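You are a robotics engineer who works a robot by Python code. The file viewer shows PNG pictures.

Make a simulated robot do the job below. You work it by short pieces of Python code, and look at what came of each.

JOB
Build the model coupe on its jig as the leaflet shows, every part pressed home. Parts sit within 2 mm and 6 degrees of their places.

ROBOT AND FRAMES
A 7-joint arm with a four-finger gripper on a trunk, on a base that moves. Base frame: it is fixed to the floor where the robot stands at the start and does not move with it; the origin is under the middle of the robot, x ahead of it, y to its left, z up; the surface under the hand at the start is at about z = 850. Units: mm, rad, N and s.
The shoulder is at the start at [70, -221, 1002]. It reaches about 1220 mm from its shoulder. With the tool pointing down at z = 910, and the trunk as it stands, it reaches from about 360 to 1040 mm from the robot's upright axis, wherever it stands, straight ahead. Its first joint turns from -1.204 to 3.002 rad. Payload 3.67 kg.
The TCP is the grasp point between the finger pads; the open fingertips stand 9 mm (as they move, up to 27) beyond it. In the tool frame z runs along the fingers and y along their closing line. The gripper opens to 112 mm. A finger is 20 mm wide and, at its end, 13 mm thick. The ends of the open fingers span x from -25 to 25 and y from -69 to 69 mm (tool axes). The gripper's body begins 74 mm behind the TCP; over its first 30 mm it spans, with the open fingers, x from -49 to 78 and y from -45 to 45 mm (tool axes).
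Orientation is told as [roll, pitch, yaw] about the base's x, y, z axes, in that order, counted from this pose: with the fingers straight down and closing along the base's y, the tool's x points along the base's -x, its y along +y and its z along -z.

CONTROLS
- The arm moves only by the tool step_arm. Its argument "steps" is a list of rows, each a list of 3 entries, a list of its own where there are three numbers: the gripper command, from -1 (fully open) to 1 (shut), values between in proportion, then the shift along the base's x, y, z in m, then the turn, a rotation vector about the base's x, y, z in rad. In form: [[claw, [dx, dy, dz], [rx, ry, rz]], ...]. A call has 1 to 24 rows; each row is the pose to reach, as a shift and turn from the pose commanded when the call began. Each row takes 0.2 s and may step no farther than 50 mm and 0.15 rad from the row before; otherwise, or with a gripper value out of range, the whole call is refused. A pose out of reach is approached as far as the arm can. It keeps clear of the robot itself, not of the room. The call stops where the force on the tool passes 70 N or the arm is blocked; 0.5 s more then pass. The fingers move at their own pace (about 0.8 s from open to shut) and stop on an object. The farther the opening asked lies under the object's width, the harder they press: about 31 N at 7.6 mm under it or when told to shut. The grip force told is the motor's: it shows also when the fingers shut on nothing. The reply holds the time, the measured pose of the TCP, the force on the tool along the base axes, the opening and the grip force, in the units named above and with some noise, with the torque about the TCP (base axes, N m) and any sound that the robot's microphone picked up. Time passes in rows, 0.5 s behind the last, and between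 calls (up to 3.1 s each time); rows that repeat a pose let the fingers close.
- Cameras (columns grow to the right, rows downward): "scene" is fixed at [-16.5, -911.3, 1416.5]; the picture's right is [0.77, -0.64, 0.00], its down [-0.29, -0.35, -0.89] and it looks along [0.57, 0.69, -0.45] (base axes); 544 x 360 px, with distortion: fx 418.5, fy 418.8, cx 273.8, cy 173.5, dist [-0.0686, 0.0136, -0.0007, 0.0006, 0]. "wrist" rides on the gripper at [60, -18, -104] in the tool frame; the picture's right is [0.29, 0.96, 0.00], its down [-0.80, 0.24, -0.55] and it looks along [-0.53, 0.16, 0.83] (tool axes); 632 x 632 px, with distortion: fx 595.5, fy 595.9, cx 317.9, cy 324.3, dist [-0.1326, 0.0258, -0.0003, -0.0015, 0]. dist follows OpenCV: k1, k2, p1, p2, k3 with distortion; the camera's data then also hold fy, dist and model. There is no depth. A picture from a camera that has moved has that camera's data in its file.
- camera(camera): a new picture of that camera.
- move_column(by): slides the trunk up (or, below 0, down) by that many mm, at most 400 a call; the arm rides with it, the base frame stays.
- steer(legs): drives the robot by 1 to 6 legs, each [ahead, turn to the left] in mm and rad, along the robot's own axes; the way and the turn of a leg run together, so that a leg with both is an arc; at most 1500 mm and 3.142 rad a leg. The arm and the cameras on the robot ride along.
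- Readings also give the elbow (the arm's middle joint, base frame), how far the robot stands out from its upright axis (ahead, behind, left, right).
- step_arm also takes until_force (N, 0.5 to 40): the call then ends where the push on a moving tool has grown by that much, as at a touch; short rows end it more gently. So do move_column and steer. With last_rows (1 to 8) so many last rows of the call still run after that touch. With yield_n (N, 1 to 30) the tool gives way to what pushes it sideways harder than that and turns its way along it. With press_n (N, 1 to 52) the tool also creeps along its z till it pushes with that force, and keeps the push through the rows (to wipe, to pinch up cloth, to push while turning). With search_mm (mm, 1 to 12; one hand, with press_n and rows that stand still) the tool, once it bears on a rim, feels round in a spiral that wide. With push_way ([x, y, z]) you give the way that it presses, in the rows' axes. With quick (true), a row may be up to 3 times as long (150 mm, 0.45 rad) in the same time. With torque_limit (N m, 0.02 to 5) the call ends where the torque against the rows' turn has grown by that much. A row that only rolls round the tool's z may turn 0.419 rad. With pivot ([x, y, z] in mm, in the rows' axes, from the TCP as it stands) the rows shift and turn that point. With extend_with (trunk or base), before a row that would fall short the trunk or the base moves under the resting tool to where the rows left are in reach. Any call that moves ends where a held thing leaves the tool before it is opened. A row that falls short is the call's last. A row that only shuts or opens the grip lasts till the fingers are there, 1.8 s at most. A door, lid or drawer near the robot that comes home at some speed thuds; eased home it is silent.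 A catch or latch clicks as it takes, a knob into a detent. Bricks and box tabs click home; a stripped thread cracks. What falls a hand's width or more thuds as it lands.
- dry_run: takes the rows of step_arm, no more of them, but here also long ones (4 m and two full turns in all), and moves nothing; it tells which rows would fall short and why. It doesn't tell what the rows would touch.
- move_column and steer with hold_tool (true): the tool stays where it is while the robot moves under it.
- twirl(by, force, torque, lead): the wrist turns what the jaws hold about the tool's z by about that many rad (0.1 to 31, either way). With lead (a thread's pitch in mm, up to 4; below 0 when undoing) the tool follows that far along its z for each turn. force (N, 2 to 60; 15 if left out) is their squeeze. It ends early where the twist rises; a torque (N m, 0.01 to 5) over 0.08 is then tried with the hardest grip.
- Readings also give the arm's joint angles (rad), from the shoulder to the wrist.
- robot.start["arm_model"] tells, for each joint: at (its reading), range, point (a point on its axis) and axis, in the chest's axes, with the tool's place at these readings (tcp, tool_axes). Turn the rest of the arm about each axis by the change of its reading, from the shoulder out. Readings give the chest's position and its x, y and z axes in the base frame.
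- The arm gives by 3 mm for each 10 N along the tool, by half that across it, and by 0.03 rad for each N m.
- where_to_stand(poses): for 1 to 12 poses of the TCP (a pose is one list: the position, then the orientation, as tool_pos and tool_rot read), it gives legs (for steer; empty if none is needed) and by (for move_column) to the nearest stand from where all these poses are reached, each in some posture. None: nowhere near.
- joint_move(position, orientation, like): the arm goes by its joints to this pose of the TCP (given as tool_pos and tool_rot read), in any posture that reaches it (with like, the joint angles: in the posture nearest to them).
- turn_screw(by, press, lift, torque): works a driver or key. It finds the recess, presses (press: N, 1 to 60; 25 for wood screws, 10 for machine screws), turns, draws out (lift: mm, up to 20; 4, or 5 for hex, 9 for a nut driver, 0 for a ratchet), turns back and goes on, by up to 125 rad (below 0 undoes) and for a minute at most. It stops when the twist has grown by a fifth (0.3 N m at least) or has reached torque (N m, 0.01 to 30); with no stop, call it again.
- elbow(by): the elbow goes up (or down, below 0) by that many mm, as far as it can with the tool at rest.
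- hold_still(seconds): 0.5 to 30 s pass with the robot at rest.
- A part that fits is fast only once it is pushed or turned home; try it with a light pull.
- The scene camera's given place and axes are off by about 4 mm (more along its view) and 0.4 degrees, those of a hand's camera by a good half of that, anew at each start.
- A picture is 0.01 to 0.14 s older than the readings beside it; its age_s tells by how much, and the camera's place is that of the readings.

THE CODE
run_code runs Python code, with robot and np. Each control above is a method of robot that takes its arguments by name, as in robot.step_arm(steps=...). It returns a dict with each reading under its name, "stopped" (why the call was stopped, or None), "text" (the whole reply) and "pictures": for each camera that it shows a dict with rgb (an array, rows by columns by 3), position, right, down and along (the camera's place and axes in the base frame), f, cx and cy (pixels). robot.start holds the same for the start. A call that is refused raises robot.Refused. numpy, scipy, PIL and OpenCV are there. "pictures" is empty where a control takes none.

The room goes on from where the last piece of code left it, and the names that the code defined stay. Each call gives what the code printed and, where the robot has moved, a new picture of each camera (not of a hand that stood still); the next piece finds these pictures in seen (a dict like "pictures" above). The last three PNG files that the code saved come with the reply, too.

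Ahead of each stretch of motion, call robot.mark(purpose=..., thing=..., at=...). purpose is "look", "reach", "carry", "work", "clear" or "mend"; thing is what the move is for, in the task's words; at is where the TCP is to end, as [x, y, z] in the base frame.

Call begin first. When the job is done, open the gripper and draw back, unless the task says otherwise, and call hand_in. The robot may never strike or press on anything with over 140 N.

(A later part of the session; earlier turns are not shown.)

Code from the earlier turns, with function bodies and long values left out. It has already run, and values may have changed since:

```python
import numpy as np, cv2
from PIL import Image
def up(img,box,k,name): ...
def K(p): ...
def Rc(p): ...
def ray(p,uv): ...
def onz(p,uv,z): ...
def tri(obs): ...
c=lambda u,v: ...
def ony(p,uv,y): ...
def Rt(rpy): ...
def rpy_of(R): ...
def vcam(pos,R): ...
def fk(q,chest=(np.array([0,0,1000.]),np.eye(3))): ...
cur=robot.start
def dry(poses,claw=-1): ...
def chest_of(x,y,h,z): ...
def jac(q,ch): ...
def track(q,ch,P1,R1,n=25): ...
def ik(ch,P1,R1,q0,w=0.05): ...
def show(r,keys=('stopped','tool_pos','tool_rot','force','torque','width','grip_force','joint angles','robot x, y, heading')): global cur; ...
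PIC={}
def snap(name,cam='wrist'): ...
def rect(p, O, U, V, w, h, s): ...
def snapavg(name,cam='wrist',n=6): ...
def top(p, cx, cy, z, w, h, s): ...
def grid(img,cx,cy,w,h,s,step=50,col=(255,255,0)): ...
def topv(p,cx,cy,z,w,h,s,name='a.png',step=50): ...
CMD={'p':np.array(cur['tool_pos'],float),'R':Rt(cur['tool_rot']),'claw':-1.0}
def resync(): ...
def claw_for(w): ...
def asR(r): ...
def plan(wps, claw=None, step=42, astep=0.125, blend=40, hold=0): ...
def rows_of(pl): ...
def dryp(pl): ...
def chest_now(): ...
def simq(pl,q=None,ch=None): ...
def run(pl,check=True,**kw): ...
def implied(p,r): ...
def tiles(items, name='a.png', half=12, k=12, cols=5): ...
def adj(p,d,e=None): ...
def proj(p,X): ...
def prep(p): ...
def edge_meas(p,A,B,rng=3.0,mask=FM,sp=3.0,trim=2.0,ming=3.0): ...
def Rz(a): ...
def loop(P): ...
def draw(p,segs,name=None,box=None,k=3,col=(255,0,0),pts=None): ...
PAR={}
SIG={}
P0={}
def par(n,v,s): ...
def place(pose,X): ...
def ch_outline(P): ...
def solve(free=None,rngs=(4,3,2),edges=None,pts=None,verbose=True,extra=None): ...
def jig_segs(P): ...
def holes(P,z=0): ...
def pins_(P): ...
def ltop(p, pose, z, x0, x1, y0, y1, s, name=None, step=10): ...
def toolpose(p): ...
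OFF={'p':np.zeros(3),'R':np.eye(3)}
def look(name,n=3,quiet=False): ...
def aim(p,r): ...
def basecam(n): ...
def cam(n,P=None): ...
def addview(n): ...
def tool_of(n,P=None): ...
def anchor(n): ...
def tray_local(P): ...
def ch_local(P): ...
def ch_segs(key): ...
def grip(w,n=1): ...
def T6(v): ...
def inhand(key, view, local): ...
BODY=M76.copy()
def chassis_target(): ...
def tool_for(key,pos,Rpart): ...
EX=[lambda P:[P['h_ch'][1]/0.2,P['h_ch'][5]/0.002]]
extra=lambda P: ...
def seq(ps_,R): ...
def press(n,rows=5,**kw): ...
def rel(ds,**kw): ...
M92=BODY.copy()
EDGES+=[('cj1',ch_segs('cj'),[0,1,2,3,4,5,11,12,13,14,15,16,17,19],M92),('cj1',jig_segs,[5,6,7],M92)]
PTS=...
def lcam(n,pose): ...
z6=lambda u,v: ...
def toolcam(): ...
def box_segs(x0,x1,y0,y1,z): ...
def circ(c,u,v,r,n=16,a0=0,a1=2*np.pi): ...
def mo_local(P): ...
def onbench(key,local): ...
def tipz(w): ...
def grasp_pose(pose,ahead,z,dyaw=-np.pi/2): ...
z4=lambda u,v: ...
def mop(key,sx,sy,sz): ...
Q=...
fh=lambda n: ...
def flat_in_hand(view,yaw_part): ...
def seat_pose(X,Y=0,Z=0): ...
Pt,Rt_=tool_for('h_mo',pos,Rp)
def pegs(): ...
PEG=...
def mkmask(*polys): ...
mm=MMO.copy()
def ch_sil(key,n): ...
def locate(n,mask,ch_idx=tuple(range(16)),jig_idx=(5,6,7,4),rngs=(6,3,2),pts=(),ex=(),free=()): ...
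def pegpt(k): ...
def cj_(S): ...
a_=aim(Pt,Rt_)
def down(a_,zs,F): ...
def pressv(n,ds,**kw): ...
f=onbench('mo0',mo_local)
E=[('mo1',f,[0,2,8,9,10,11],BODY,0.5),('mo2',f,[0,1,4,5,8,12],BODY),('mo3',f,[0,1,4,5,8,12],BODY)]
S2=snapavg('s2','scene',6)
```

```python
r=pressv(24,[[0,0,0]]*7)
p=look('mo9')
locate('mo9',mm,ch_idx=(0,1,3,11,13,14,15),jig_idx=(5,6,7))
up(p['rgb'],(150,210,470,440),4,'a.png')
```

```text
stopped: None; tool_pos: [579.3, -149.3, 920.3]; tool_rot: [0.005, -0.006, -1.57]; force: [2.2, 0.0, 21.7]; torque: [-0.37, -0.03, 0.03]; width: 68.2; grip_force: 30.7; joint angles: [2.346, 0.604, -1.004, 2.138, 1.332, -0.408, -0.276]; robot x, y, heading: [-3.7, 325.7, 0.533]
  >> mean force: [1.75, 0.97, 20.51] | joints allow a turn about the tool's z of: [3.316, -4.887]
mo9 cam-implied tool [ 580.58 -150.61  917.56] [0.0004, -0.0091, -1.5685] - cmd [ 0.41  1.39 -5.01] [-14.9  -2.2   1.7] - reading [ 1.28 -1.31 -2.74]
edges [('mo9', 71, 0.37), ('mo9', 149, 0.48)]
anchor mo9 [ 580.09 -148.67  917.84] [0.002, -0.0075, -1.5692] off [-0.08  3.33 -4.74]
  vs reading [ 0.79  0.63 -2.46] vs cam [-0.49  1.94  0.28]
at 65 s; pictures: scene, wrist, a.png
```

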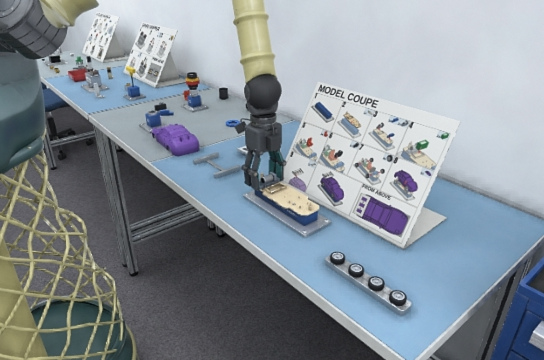

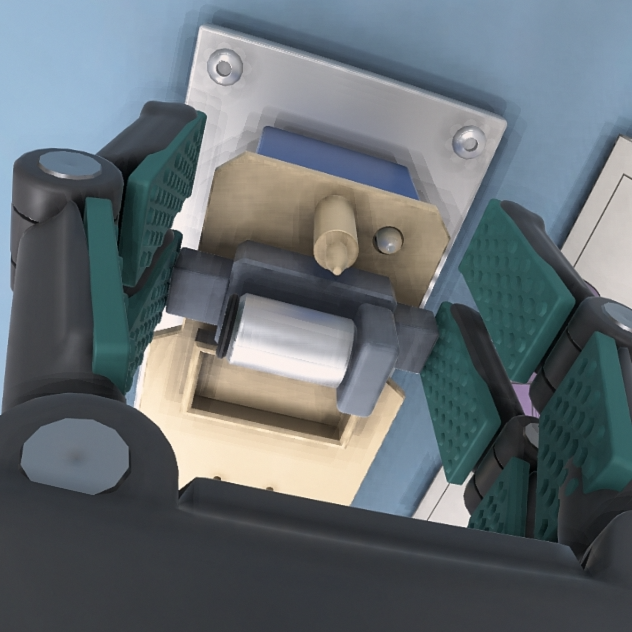

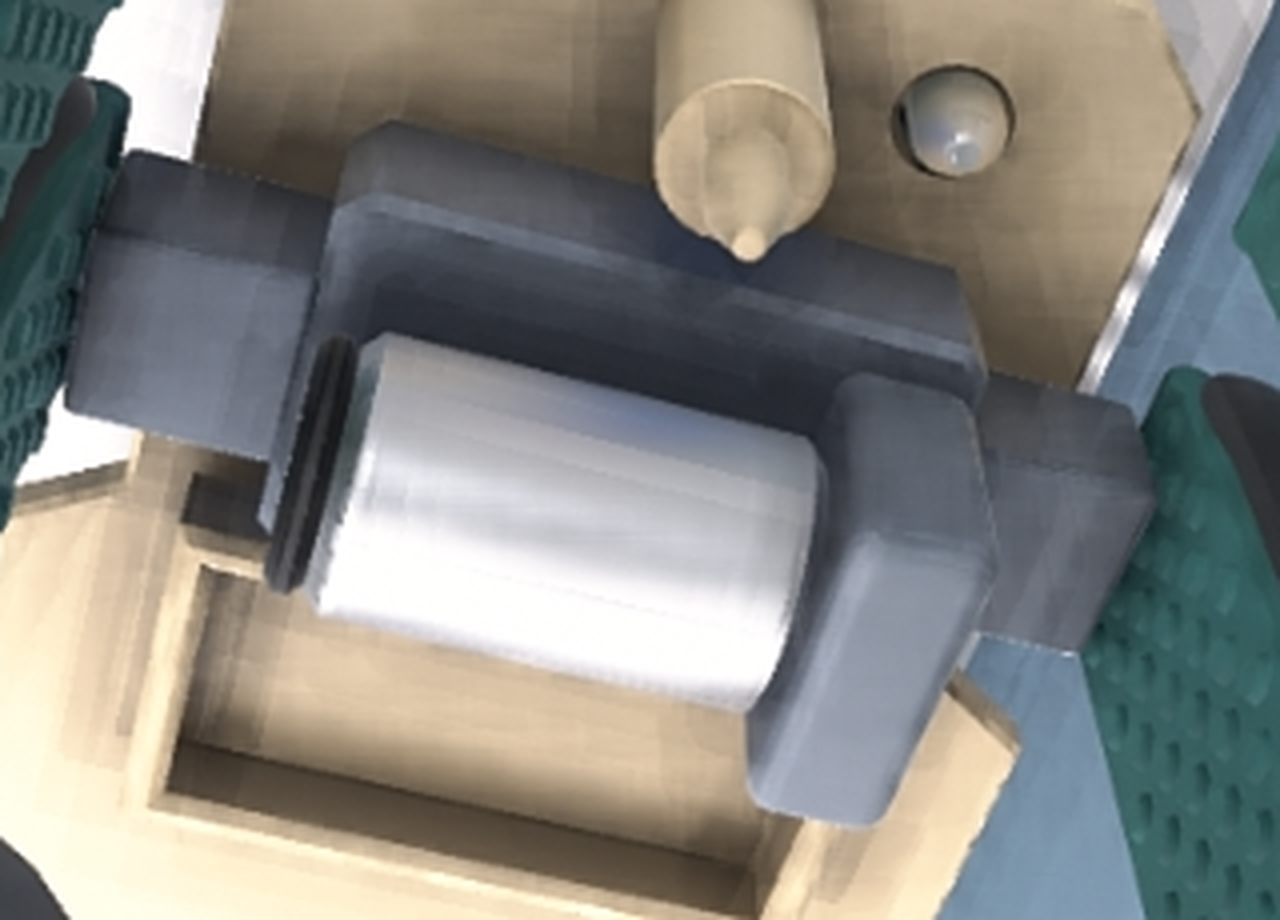

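```python
LO,res=tri([(cam('leaf0'),(253.5,118)),(cam('W0'),(212,231))])
a,_r=tri([(cam('leaf0'),(189.5,365)),(cam('leaf1'),(44,243))]);print(a,_r)
LTR=ony(cam('leaf0'),(189.5,365),LO[1]);print(LO,LTR,PAR['lf9'])
LV=(LO-LTR)/np.linalg.norm(LO-LTR);print(LV)
def leaf(n,y0,d0,w,h,s):
    # y0: base y at the left edge; d0: distance down from the top edge
    return rect(cam(n),LTR+[0,y0-LTR[1],0]+d0*LV,[0,-1,0],LV,w,h,s)
Image.fromarray(np.vstack([np.hstack([leaf('leaf1',-418,55,100,65,8),leaf('leaf0',-418,55,100,65,8)]),np.hstack([leaf('leaf1',-215,150,100,65,8),leaf('leaf0',-215,150,100,65,8)])])).save('a.png')
Image.fromarray(leaf('W0',-315,135,105,80,14)).save('b.png')
```

```text
[ 797.25 -521.64 1147.87] [array([-4.2,  4.6]), array([ 5.6, -4.4])]
[ 672.05 -524.55  850.8 ] [ 894.26 -524.55 1021.64] [ 666.63 -215.48  859.22]
[-0.79  0.   -0.61]
at 65 s; pictures: a.png, b.png
```

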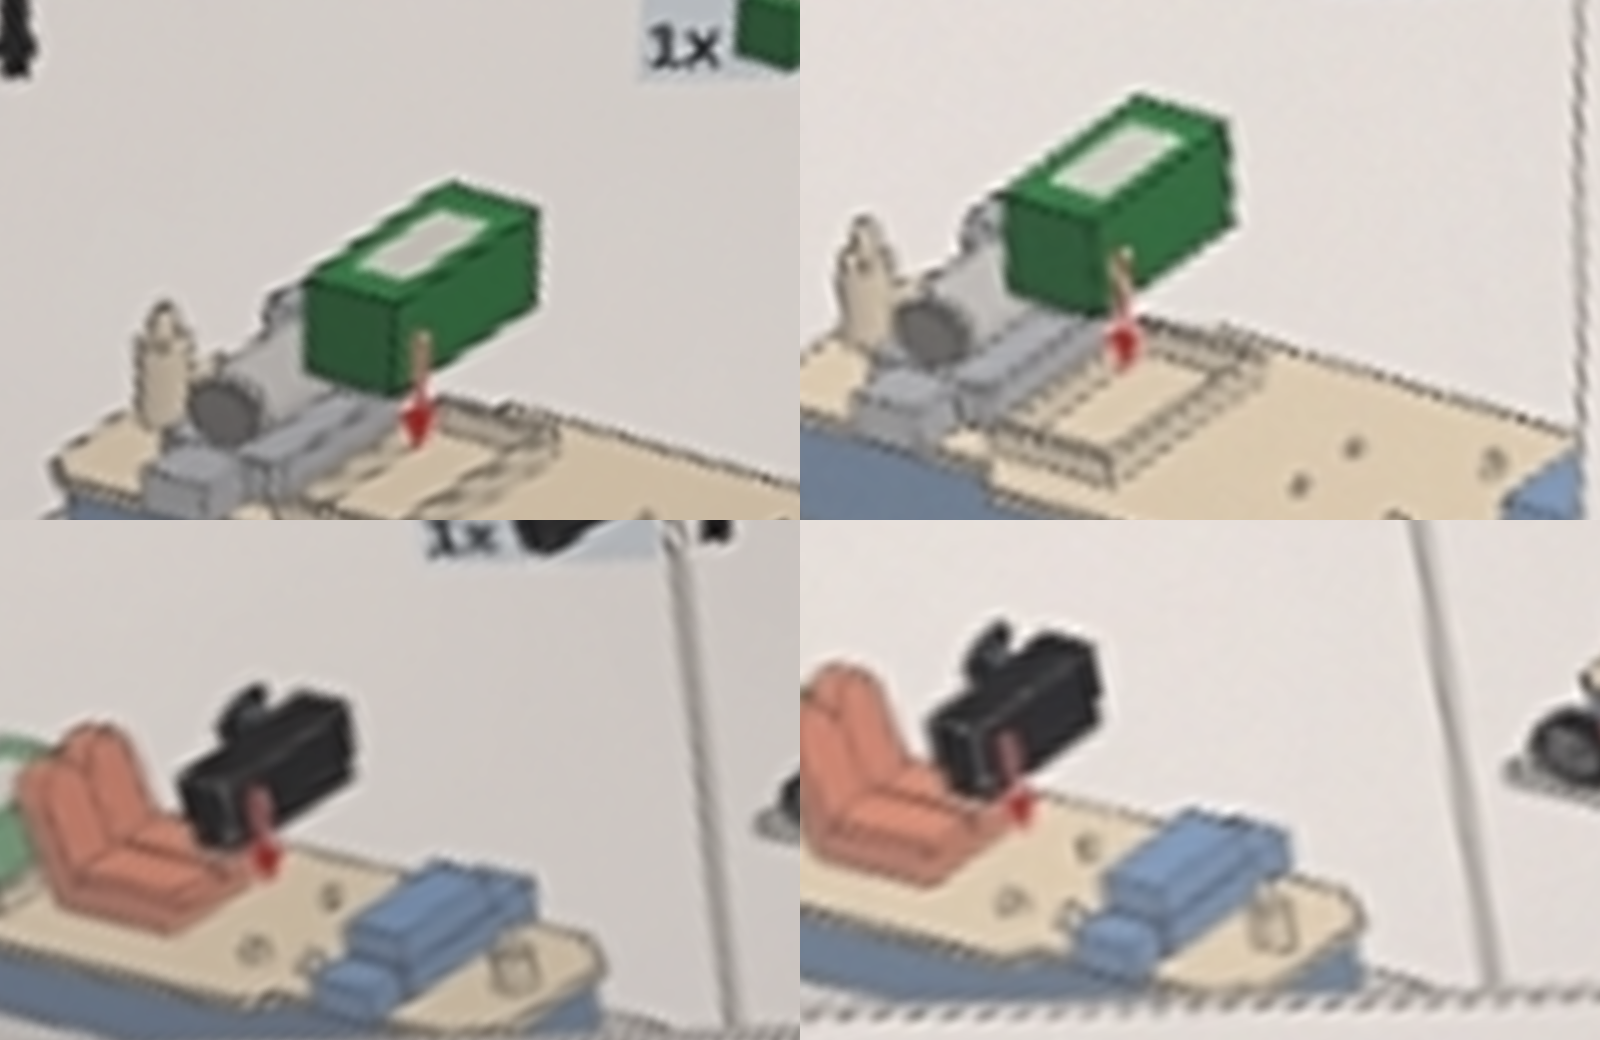

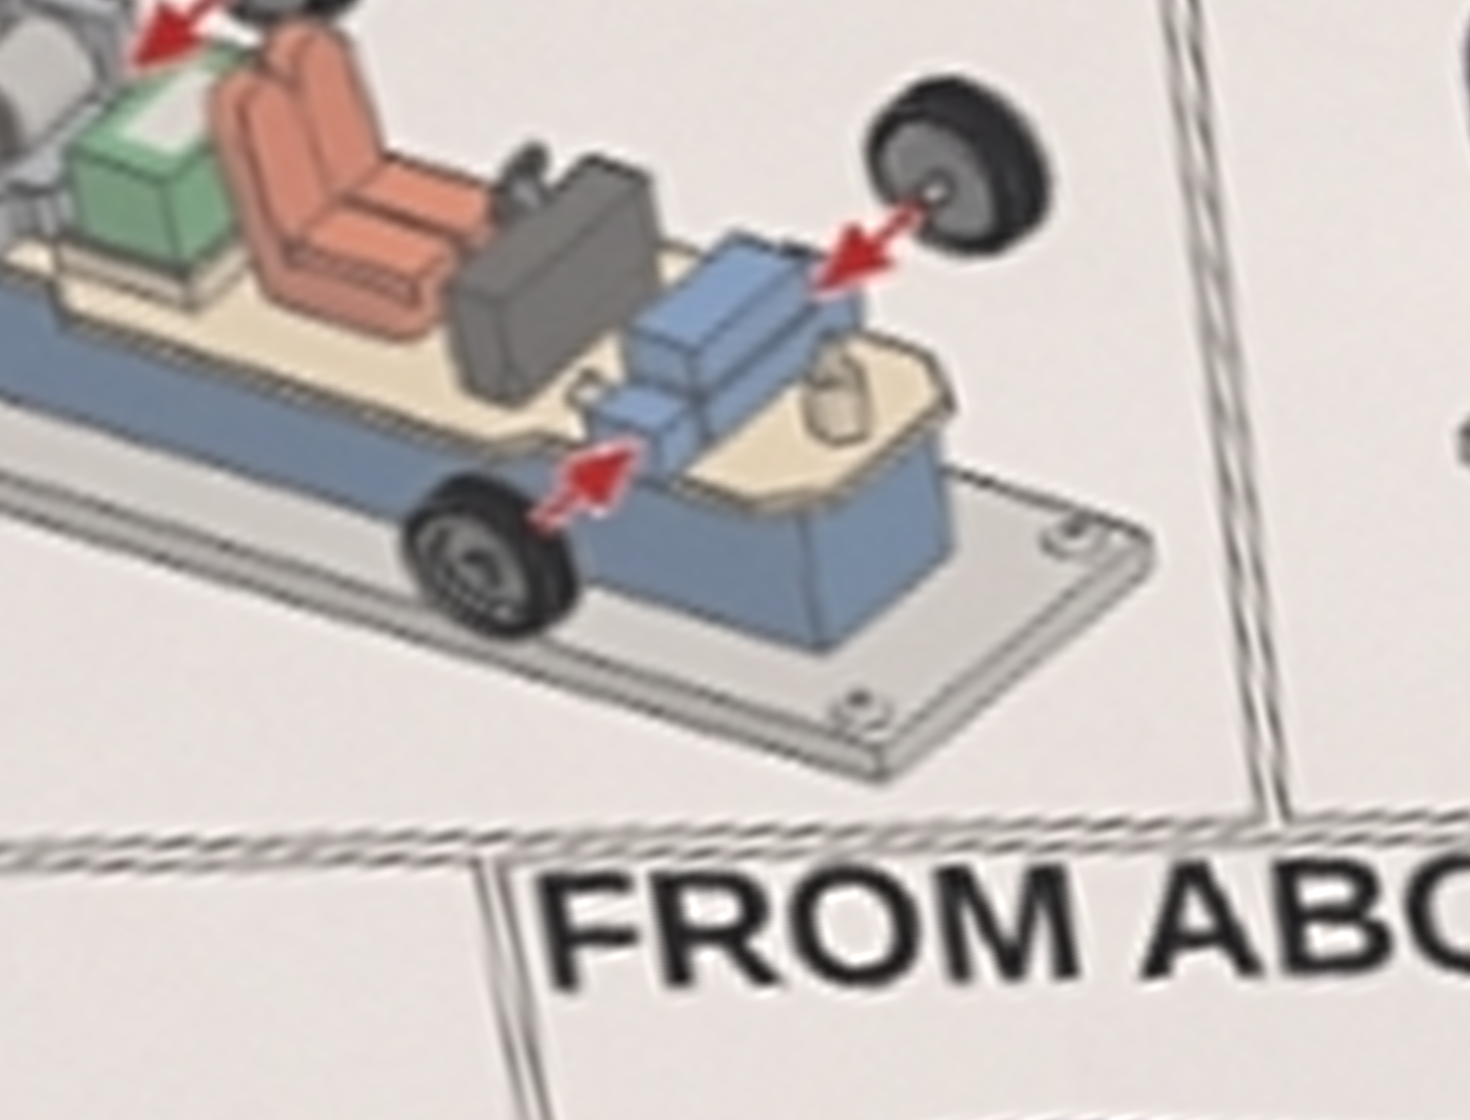

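```python
z4b=lambda u,v:np.array([150+(u+.5)/4-.5,210+(v+.5)/4-.5])
q=lcam('mo9',PAR['cj']);print(q['position'])
for g in (0,2,4,6):
    print(g,[onz(q,z4b(*uv),g+dz)[:2].round(1).tolist() for uv,dz in [((133,150),0),((1135,403),0),((65,408),9),((1080,653),9),((395,119),0),((953,268),0)]])
print('chassis edge',[onz(q,z4b(*uv),0)[:2].round(1).tolist() for uv in [(195,160),(1080,388),(1197,112),(130,462),(1019,745)]])
SC=dict(S2)
_=draw(SC,list(ch_segs('cj')(PAR))+jig_segs(PAR),'a.png',box=(235,160,335,240),k=14,pts=pegs())
```

```text
[-146.31  -19.93  133.88]
0 [[-72.6, -33.6], [-73.1, 34.0], [-58.5, -33.8], [-58.5, 34.6], [-79.3, -18.2], [-79.3, 18.7]]
2 [[-73.7, -33.3], [-74.2, 33.2], [-59.9, -33.6], [-59.9, 33.7], [-80.3, -18.2], [-80.3, 18.1]]
4 [[-74.8, -33.1], [-75.3, 32.4], [-61.3, -33.3], [-61.3, 32.9], [-81.3, -18.2], [-81.3, 17.5]]
6 [[-75.9, -32.9], [-76.4, 31.6], [-62.7, -33.1], [-62.7, 32.0], [-82.3, -18.3], [-82.3, 16.9]]
chassis edge [[-73.0, -29.6], [-73.2, 30.0], [-94.2, 29.4], [-49.0, -29.8], [-42.8, 37.5]]
at 65 s; pictures: a.png
```

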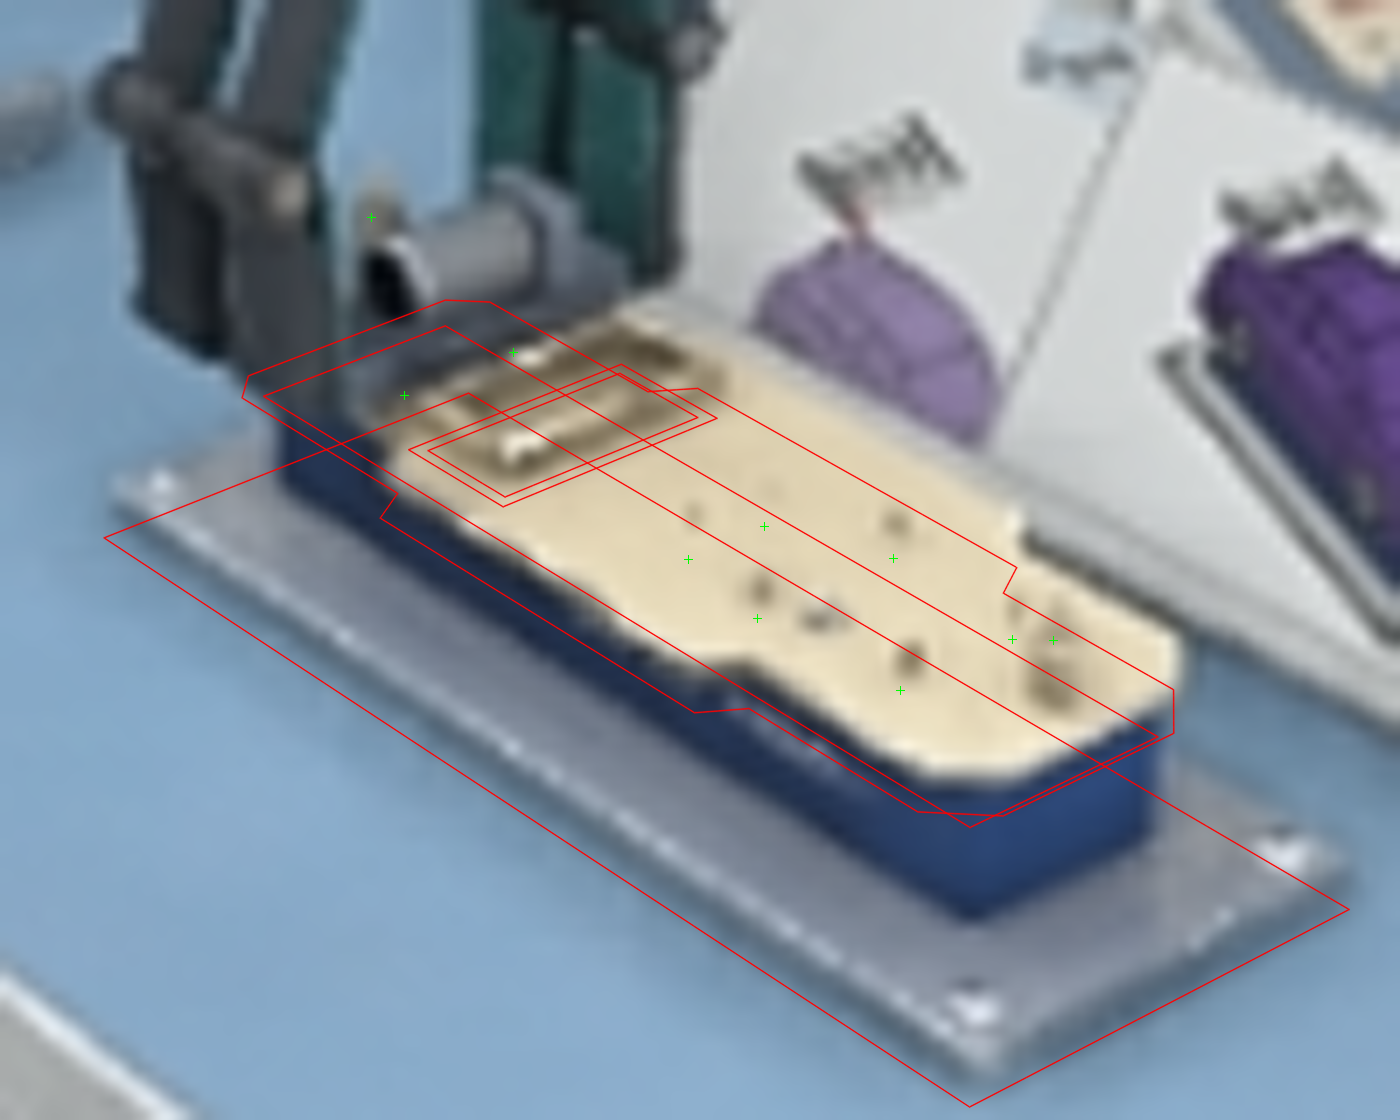

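```python
r=rel([[0,0,z] for z in (3,6,8.5,10.5,11,11,11)])
p=look('mo10')
a=PIC['mo9']['rgb'];b=p['rgb']
Image.fromarray(cv2.resize(np.hstack([a[20:500,140:510],b[20:500,140:510]]),None,fx=2,fy=2,interpolation=cv2.INTER_CUBIC)).save('a.png')
```

```text
stopped: None; tool_pos: [580.7, -150.1, 919.7]; tool_rot: [-0.001, 0.009, -1.569]; force: [2.2, 1.3, -2.0]; torque: [0.04, -0.07, -0.02]; width: 68.2; grip_force: 31.2; joint angles: [2.346, 0.602, -1.012, 2.138, 1.312, -0.429, -0.262]; robot x, y, heading: [-3.7, 325.7, 0.533]
  >> mean force: [2.41, 1.99, -1.73] | joints allow a turn about the tool's z of: [3.316, -4.712]
mo10 cam-implied tool [ 580.21 -148.67  919.19] [-0.0019, 0.0079, -1.5707] - cmd [  0.03   3.33 -14.38] [ 2.   0.1 -0.4] - reading [-0.49  1.43 -0.51]
at 66 s; pictures: scene, wrist, a.png
```

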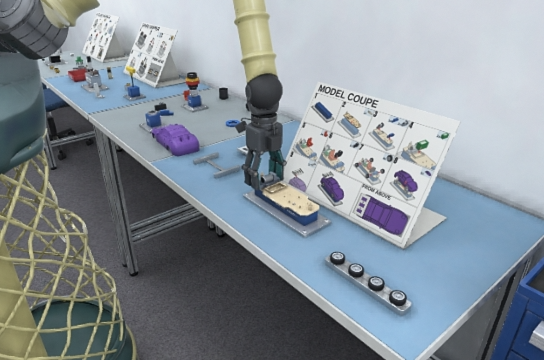

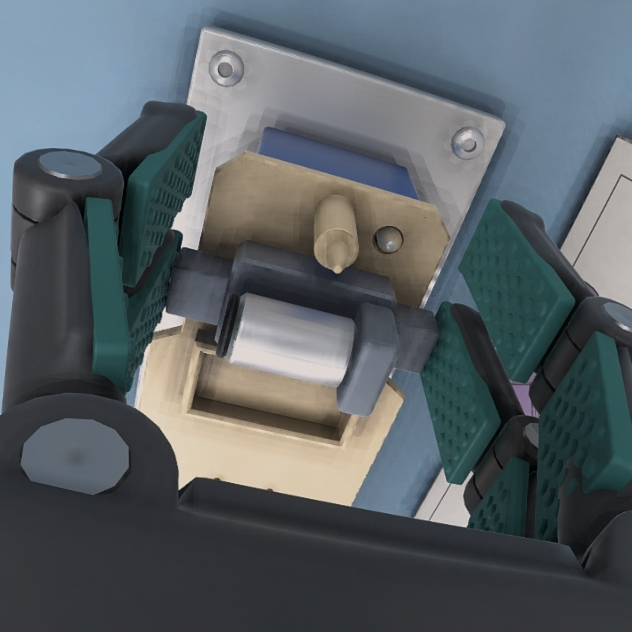

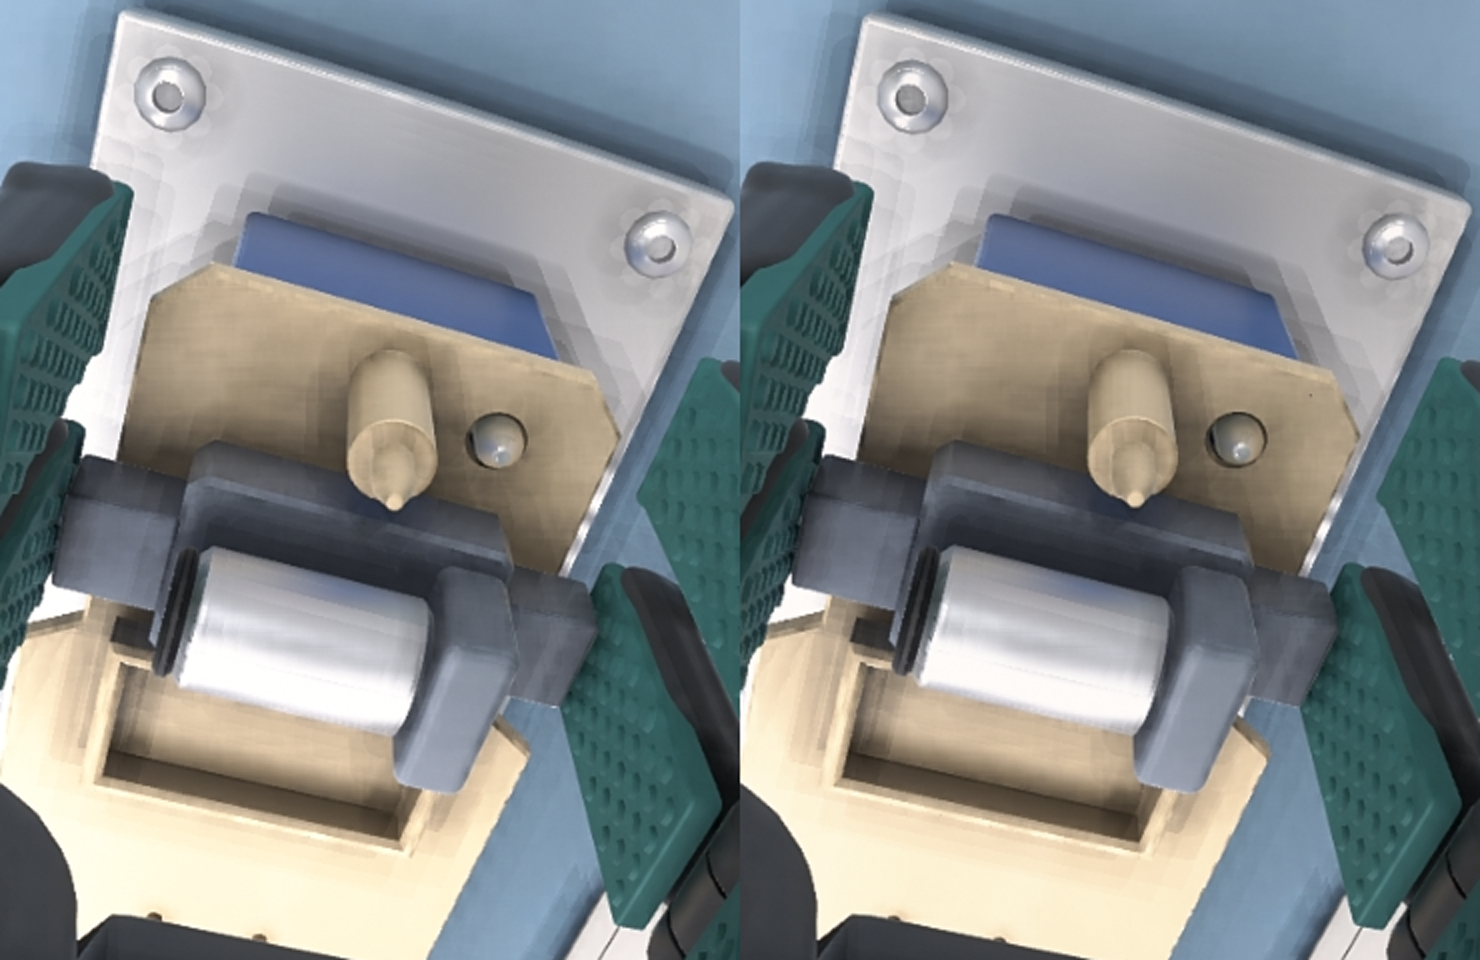

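```python
robot.mark(purpose='clear',thing='rear axle with motor',at=[592,-10,968])
r=rel([[0,0,-1.5]])
grip(82);resync()
run(plan([(CMD['p']+[0,0,50],CMD['R']),([592,-10,968],[0,-0.1,-1.5])],step=36,blend=25,hold=1))
p=look('mo11')
par('mo1j',[*seat_pose(-66.4)[0],PAR['cj'][3]+np.pi/2],[2,2,5,.02])
fj=onbench('mo1j',mo_local)
_=draw(cam('mo11'),list(ch_segs('cj')(PAR))+jig_segs(PAR)[4:]+list(fj(PAR)),'a.png',box=(140,270,400,490),k=6)
```

```text
stopped: None; tool_pos: [580.7, -150.0, 919.2]; tool_rot: [0.001, 0.004, -1.569]; force: [1.4, 0.8, 0.7]; torque: [-0.01, -0.06, -0.02]; width: 68.2; grip_force: 30.6; joint angles: [2.346, 0.602, -1.009, 2.138, 1.316, -0.424, -0.264]; robot x, y, heading: [-3.7, 325.7, 0.532]
  >> joints allow a turn about the tool's z of: [3.316, -4.712]
stopped: None; tool_pos: [579.5, -150.9, 919.9]; tool_rot: [0.001, 0.006, -1.571]; force: [0.0, 0.3, 0.0]; torque: [0.0, 0.0, 0.0]; width: 81.6; grip_force: 0.0; joint angles: [2.344, 0.602, -1.011, 2.136, 1.314, -0.426, -0.262]; robot x, y, heading: [-3.7, 325.7, 0.532]
  >> mean force: [0.95, 0.84, -0.33] | joints allow a turn about the tool's z of: [3.316, -4.712]
stopped: None; tool_pos: [592.7, -9.5, 967.2]; tool_rot: [-0.007, -0.103, -1.501]; force: [0.0, -0.4, -0.7]; torque: [0.01, 0.0, 0.02]; width: 81.6; grip_force: 0.1; joint angles: [2.37, 0.318, -0.817, 2.323, 1.447, -0.265, -0.202]; robot x, y, heading: [-3.7, 325.7, 0.533]
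  >> joints allow a turn about the tool's z of: [3.142, -5.585]
  err vs cmd [ 0.7  0.5 -0.8] [-3.5  6.7 -1.7] mrad
mo11 cam-implied tool [593.32 -10.24 965.95] [-0.0079, -0.1034, -1.5003] - cmd [ 1.32 -0.24 -2.05] [-3.9  7.6 -1.1] - reading [ 0.62 -0.74 -1.25]
at 70 s; pictures: scene, wrist, a.png
```

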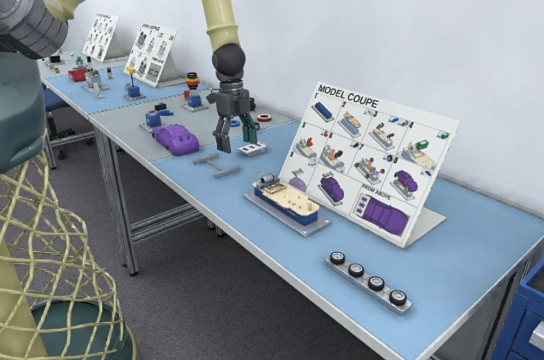

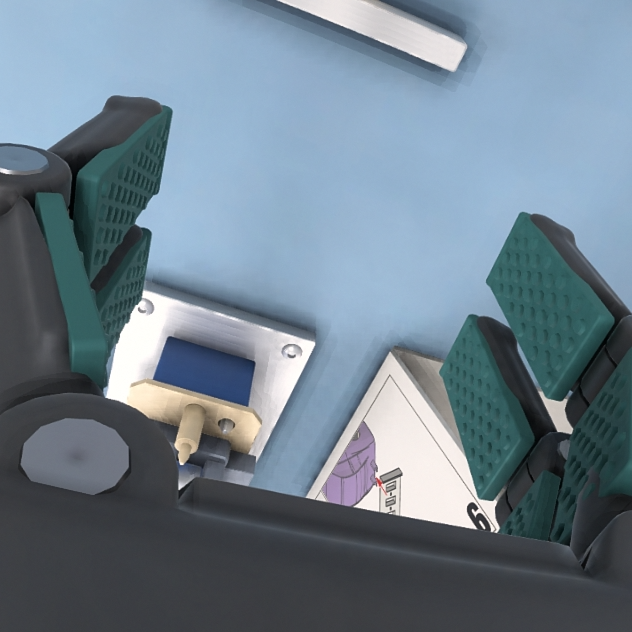

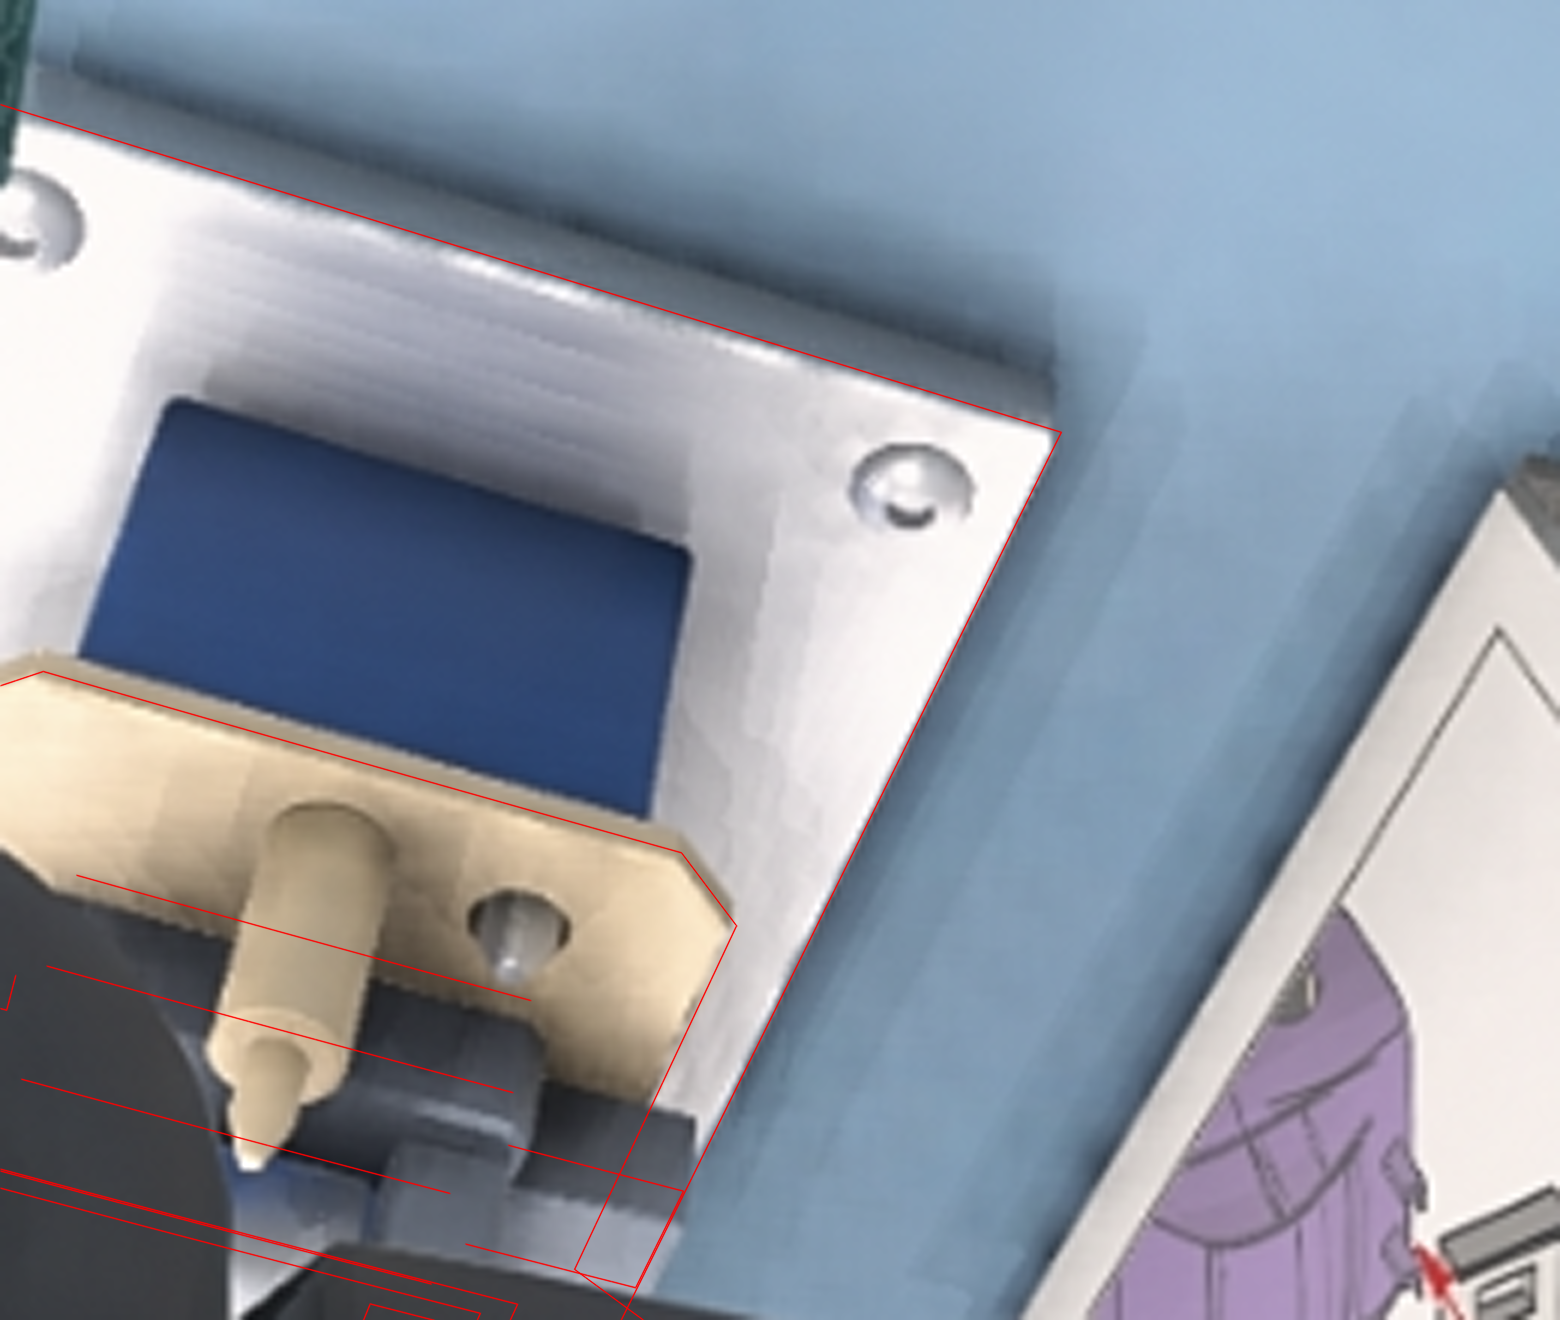

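```python
M82=mkmask([(0,90),(130,90),(178,105),(165,200),(157,232),(148,310),(112,400),(0,400)],[(522,205),(632,205),(632,632),(470,520),(434,372),(466,308),(482,280)])
locate('mo11',M82,ch_idx=(0,15,14),jig_idx=(6,7))
z6c=lambda u,v:np.array([140+(u+.5)/6-.5,270+(v+.5)/6-.5])
q=lcam('mo11',PAR['jig'])
def onx(p,uv,x):
    d=ray(p,uv); o=np.array(p['position'],float); return o+d*(x-o[0])/d[0]
print('plate bottom',[onx(q,z6c(*uv),-PAR['jigs'][2]) for uv in [(1050,372),(600,222),(1055,432)]],'block foot',onx(q,z6c(430,470),-PAR['jigs'][5]),PAR['jig'])
q=lcam('mo11',PAR['cj']);q9=lcam('mo9',PAR['cj'])
print(tri([(q,z6c(533,1020)),(q9,z4b(953,268))]));print(tri([(q,z6c(697,1115)),(q9,z4b(1135,403))]));print(tri([(q,z6c(685,1220)),(q9,z4b(1158,492))]))
print('post tip',tri([(q,z6c(250,1160)),(q9,z4b(748,243))]),'hole',tri([(q,z6c(520,925)),(q9,z4b(954,120))]))
up(PIC['mo11']['rgb'],(140,270,400,490),6,'a.png')
```

```text
edges [('mo11', 46, 0.33), ('mo11', 95, 1.48)]
anchor mo11 [593.2   -9.4  965.61] [-0.0066, -0.1024, -1.5004] off [ 1.2   0.6  -2.39]
  vs reading [ 0.5   0.1  -1.59] vs cam [-0.12  0.84 -0.33]
plate bottom [array([-119.79,   44.16,  -40.41]), array([-119.79,    6.45,  -41.63]), array([-119.79,   44.89,  -33.36])] block foot [-98.42  -0.27 -31.76] [ 580.45 -233.09  886.29   -1.57]
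(array([-79.22,  18.74,  -0.12]), [array([-0.1, -0. ]), array([0.1, 0.1])])
(array([-73.21,  33.8 ,   0.  ]), [array([0.3, 0.3]), array([-0.6, -0.4])])
(array([-72.56,  34.1 ,   9.52]), [array([0.2, 0.2]), array([-0.3, -0.3])])
post tip (array([-91.82,   0.03,  28.26]), [array([0.1, 0.1]), array([-0.3, -0.2])]) hole (array([-89.03,  15.17,  -0.46]), [array([0.1, 0.1]), array([-0.1, -0.1])])
at 70 s; pictures: a.png
```

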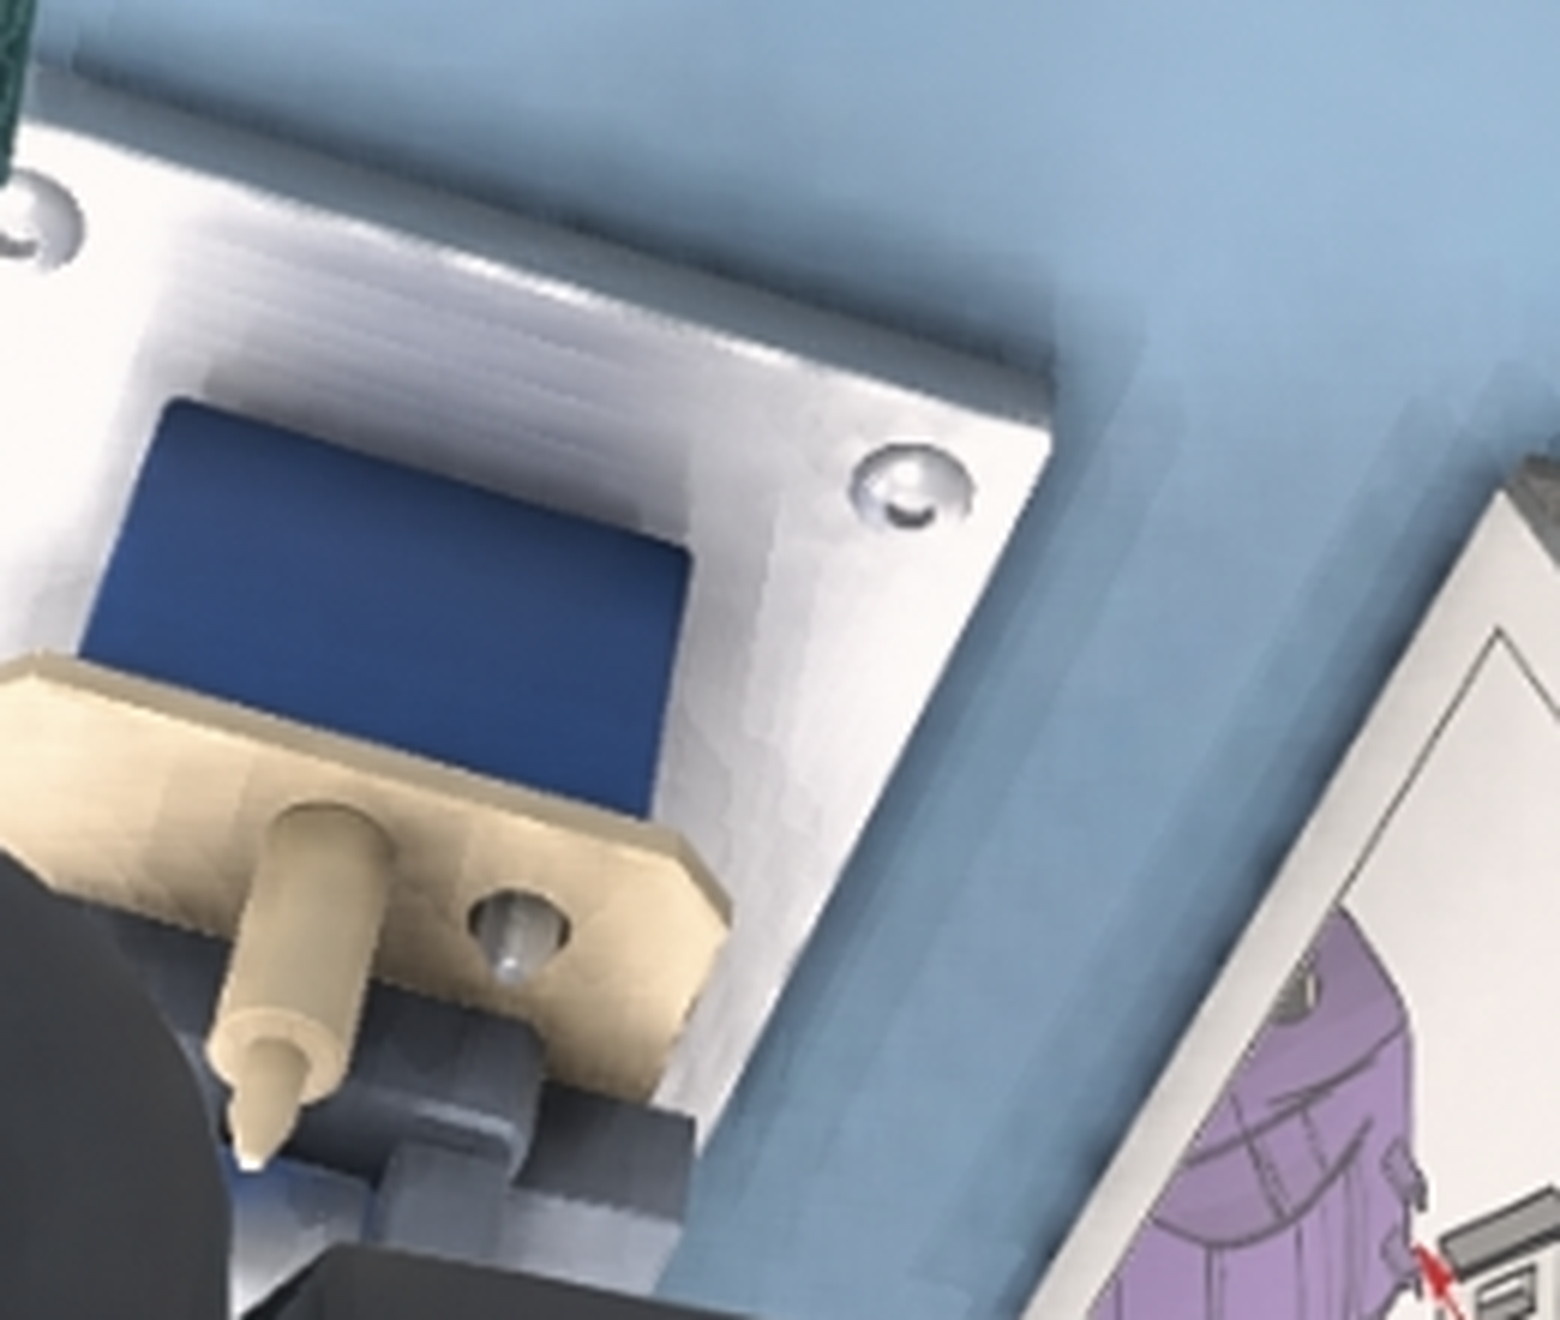

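```python
ZT=846.7
par('cj2',PAR['cj'].copy(),[.5,.5,.2,.004])
def mop(key,sx,sy,sz): return lambda P: place(P[key],[sx*P['mos'][0],sy*P['mos'][1],sz*P['mos'][2]])
par('mos',[34.05,6.9,9.6,20.3,13.1,11,19.5,10,28.5,4.5,2.3],[.15,.5,.5,1,.5,3,3,1,2,1,1])
PAR['mo0'][2]=ZT;P0['mo0']=PAR['mo0'].copy();SIG['mo0'][:]=[5,5,0.7,.05]
GQ=list(Q)+[('mo11',mop('mo1j',1,1,0),z6c(697,1115),.5),('mo9',mop('mo1j',1,1,0),z4b(1135,403),.6),('mo11',mop('mo1j',1,1,1),z6c(685,1220),.6),('mo9',mop('mo1j',1,1,1),z4b(1158,492),.7),('mo9',mop('mo1j',-1,1,0),z4b(131,150),.6),('mo9',mop('mo1j',-1,-1,1),z4b(65,408),.6),('mo9',mop('mo1j',1,-1,1),z4b(1080,653),.6),
   ('mo11',lambda P:place(P['cj2'],holes(P))[0],z6c(520,925),.4),('mo9',lambda P:place(P['cj2'],holes(P))[0],z4b(954,120),.4)]
GE=[e for e in EDGES if e[0] not in('ch1','ch2','ch3','cj1') ]+[(n,ch_sil(k,n),idx,*m_) for n,k,idx,*m_ in [('ch1','ch0',list(range(16))),('ch2','ch0',[2,3,4,5,6,7,8,9,10,11]),('ch3','ch0',[1,2,3,4,5,9,10,11,12]),('cj1','cj',[0,1,2,3,4,5,11,12,13,14,15],M92),('mo6','cj',[0,1,3,11,13,14,15],mm),('mo9','cj2',[0,1,13,14,15],mm),('mo11','cj2',[0,14,15],M82)]]
GE+=[('cj1',jig_segs,[5,6,7],M92),('mo6',jig_segs,[5,6,7],mm),('mo9',jig_segs,[5,6,7],mm),('mo11',jig_segs,[6,7],M82)]
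GE+=[('mo1',f,[0,2,8,9,10,11],BODY,0.5),('mo2',f,[0,1,4,5,8,12],BODY),('mo3',f,[0,1,4,5,8,12],BODY)]
def fingers(P):
    t=adj(vcam([0,0,0],np.eye(3)),P['mount']);A=np.array([ony(t,uv,55.85) for uv in [(595,252),(553,318),(531,354),(499,411)]]);B=np.array([ony(t,uv,35.1) for uv in [(498,202),(464,270),(447,305),(419,363)]])
    return [(A[:,0].mean()+B[:,0].mean())/2/0.4,(A[:,2].mean()-9)/0.8]
EX2=EX+[fingers,lambda P:np.r_[(P['mo1j'][:3]-place(P['cj2'],[-66.4,0,0]))/[.25,.25,.2],(P['mo0'][2]-(P['jig'][2]+P['jigs'][4]-7.5))/0.6]]
fr=['mount','jig','jigs','ch0','chs','sA','sB','sC','sD','hole','pinoff','h_ch','lf9','cj','cj2','mo0','mos','mo1j']+['e_'+n for n in ('W0','leaf0','leaf1','jig1','ch1','ch2','ch3','ch5','cj1','mo1','mo2','mo3','mo6','mo9','mo11')]
import time;t0=time.time()
solve(free=fr,rngs=(3,2),edges=GE,pts=PTS+GQ,extra=lambda P:np.concatenate([g_(P) for g_ in EX2]));print(time.time()-t0,fingers(PAR))
for n in ('jig1','ch1','ch2','ch3','ch5','cj1','mo1','mo2','mo3','mo6','mo9','mo11'): print(n,'vs reading',tool_of(n)[0]-PIC[n]['reading'][0],'vs cam',tool_of(n)[0]-toolpose(PIC[n])[0],PAR['e_'+n][3:])
```

```text
edges [('W0', 160, 0.15), ('leaf0', 281, 0.1), ('leaf1', 289, 0.12), ('jig1', 365, 0.12), ('jig1', 82, 0.11), ('ch5', 59, 0.12), ('ch5', 442, 0.12), ('ch1', 341, 0.15), ('ch2', 345, 0.1), ('ch3', 333, 0.32), ('cj1', 286, 0.24), ('mo6', 138, 0.11), ('mo9', 120, 0.17), ('mo11', 45, 0.11), ('cj1', 290, 0.19), ('mo6', 166, 0.23), ('mo9', 163, 0.19), ('mo11', 95, 0.19), ('mo1', 29, 0.67), ('mo2', 66, 0.65), ('mo3', 94, 0.73)]
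pts 0.54
mount [-0.99, -1.52, -2.32, -0.68, 2.19, -0.73] +- [0.211, 0.298, 0.329, 0.76, 0.838, 0.987]
jig [580.3848, -232.8611, 885.6596, -1.5699] +- [0.247, 0.269, 0.273, 0.001]
jigs [94.33, 21.92, 119.79, 44.85, -32.06, 98.5] +- [0.15, 0.056, 0.119, 0.053, 0.189, 0.151]
ch0 [580.2248, 87.6611, 864.7408, -1.518] +- [0.328, 0.359, 0.46, 0.001]
chs [100.25, 24.01, -94.39, 29.84, -47.39, -42.37, 37.81, 43.34, 48.24, 90.29, 19.85] +- [0.082, 0.065, 0.094, 0.028, 0.05, 0.05, 0.034, 0.092, 0.094, 0.144, 0.13]
sA [544.28, -121.96, 854.45] +- [0.28, 0.326, 0.508]
sB [616.36, -121.84, 854.12] +- [0.281, 0.317, 0.516]
sC [544.39, -343.72, 854.61] +- [0.361, 0.377, 0.477]
sD [616.38, -343.76, 854.64] +- [0.361, 0.351, 0.477]
hole [-89.4841, 15.1002, 48.5383, -13.8808] +- [0.102, 0.08, 0.116, 0.087]
pinoff [-0.4307, -0.1741, -0.0001, 9.5605] +- [0.173, 0.136, 0.002, 0.23]
h_ch [-1.41, 0.14, -13.37, -0.0, 0.0, -0.0] +- [0.264, 0.158, 0.304, 0.002, 0.001, 0.001]
lf9 [666.63, -215.3, 858.63] +- [0.317, 0.333, 0.471]
cj [580.4571, -232.7062, 889.8582, -1.5701] +- [0.248, 0.28, 0.269, 0.001]
cj2 [580.4603, -232.6642, 890.4873, -1.5661] +- [0.265, 0.28, 0.188, 0.002]
mo0 [918.3278, 159.475, 846.3834, 0.2726] +- [0.365, 0.361, 0.371, 0.002]
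mos [33.79, 6.7, 10.04, 22.37, 13.78, 11.0, 19.49, 10.0, 28.5, 4.5, 2.3] +- [0.068, 0.044, 0.128, 0.164, 0.059, 3.0, 3.0, 1.0, 2.0, 1.0, 1.0]
mo1j [580.2509, -166.1974, 890.4424, 0.0041] +- [0.237, 0.298, 0.244, 0.003]
102.172043800354 [np.float64(1.3106233621097019), np.float64(1.6494908847667356)]
jig1 vs reading [-0.77  1.45 -0.32] vs cam [0.35 0.6  0.38] [-0.71  0.46 -0.49]
ch1 vs reading [-0.44 -0.14 -0.43] vs cam [ 1.42 -0.76  1.51] [ 0.76 -0.35  1.5 ]
ch2 vs reading [-0.71 -1.17 -0.2 ] vs cam [-0.44 -0.85  1.74] [0.66 0.87 0.98]
ch3 vs reading [-0.42  0.56 -0.24] vs cam [ 0.25 -0.02  0.44] [-0.04  1.15 -1.53]
ch5 vs reading [ 1.51 -0.57  0.21] vs cam [-0.55 -0.54  1.14] [ 0.76 -1.22  0.21]
cj1 vs reading [ 0.01 -0.83 -0.16] vs cam [-0.35 -0.62  0.99] [1.   0.55 1.07]
mo1 vs reading [-0.84 -0.02  0.99] vs cam [ 0.56 -0.74  0.37] [-0.09  0.13 -0.28]
mo2 vs reading [-0.21  1.75 -1.2 ] vs cam [ 1.12 -0.74 -0.22] [-1.14 -0.63 -0.61]
mo3 vs reading [ 0.08 -0.44 -0.23] vs cam [ 1.27 -2.04  0.78] [ 0.34 -0.01  0.94]
mo6 vs reading [-0.24  0.8  -0.23] vs cam [ 0.43  0.29 -0.57] [-0.36 -0.77 -0.32]
mo9 vs reading [ 0.49  0.05 -1.83] vs cam [-0.79  1.36  0.91] [-0.99  0.09 -0.94]
mo11 vs reading [ 0.32  0.04 -0.5 ] vs cam [-0.3   0.78  0.76] [ 0.05 -0.36  0.07]
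at 70 s; pictures: none, as the robot has not moved
```

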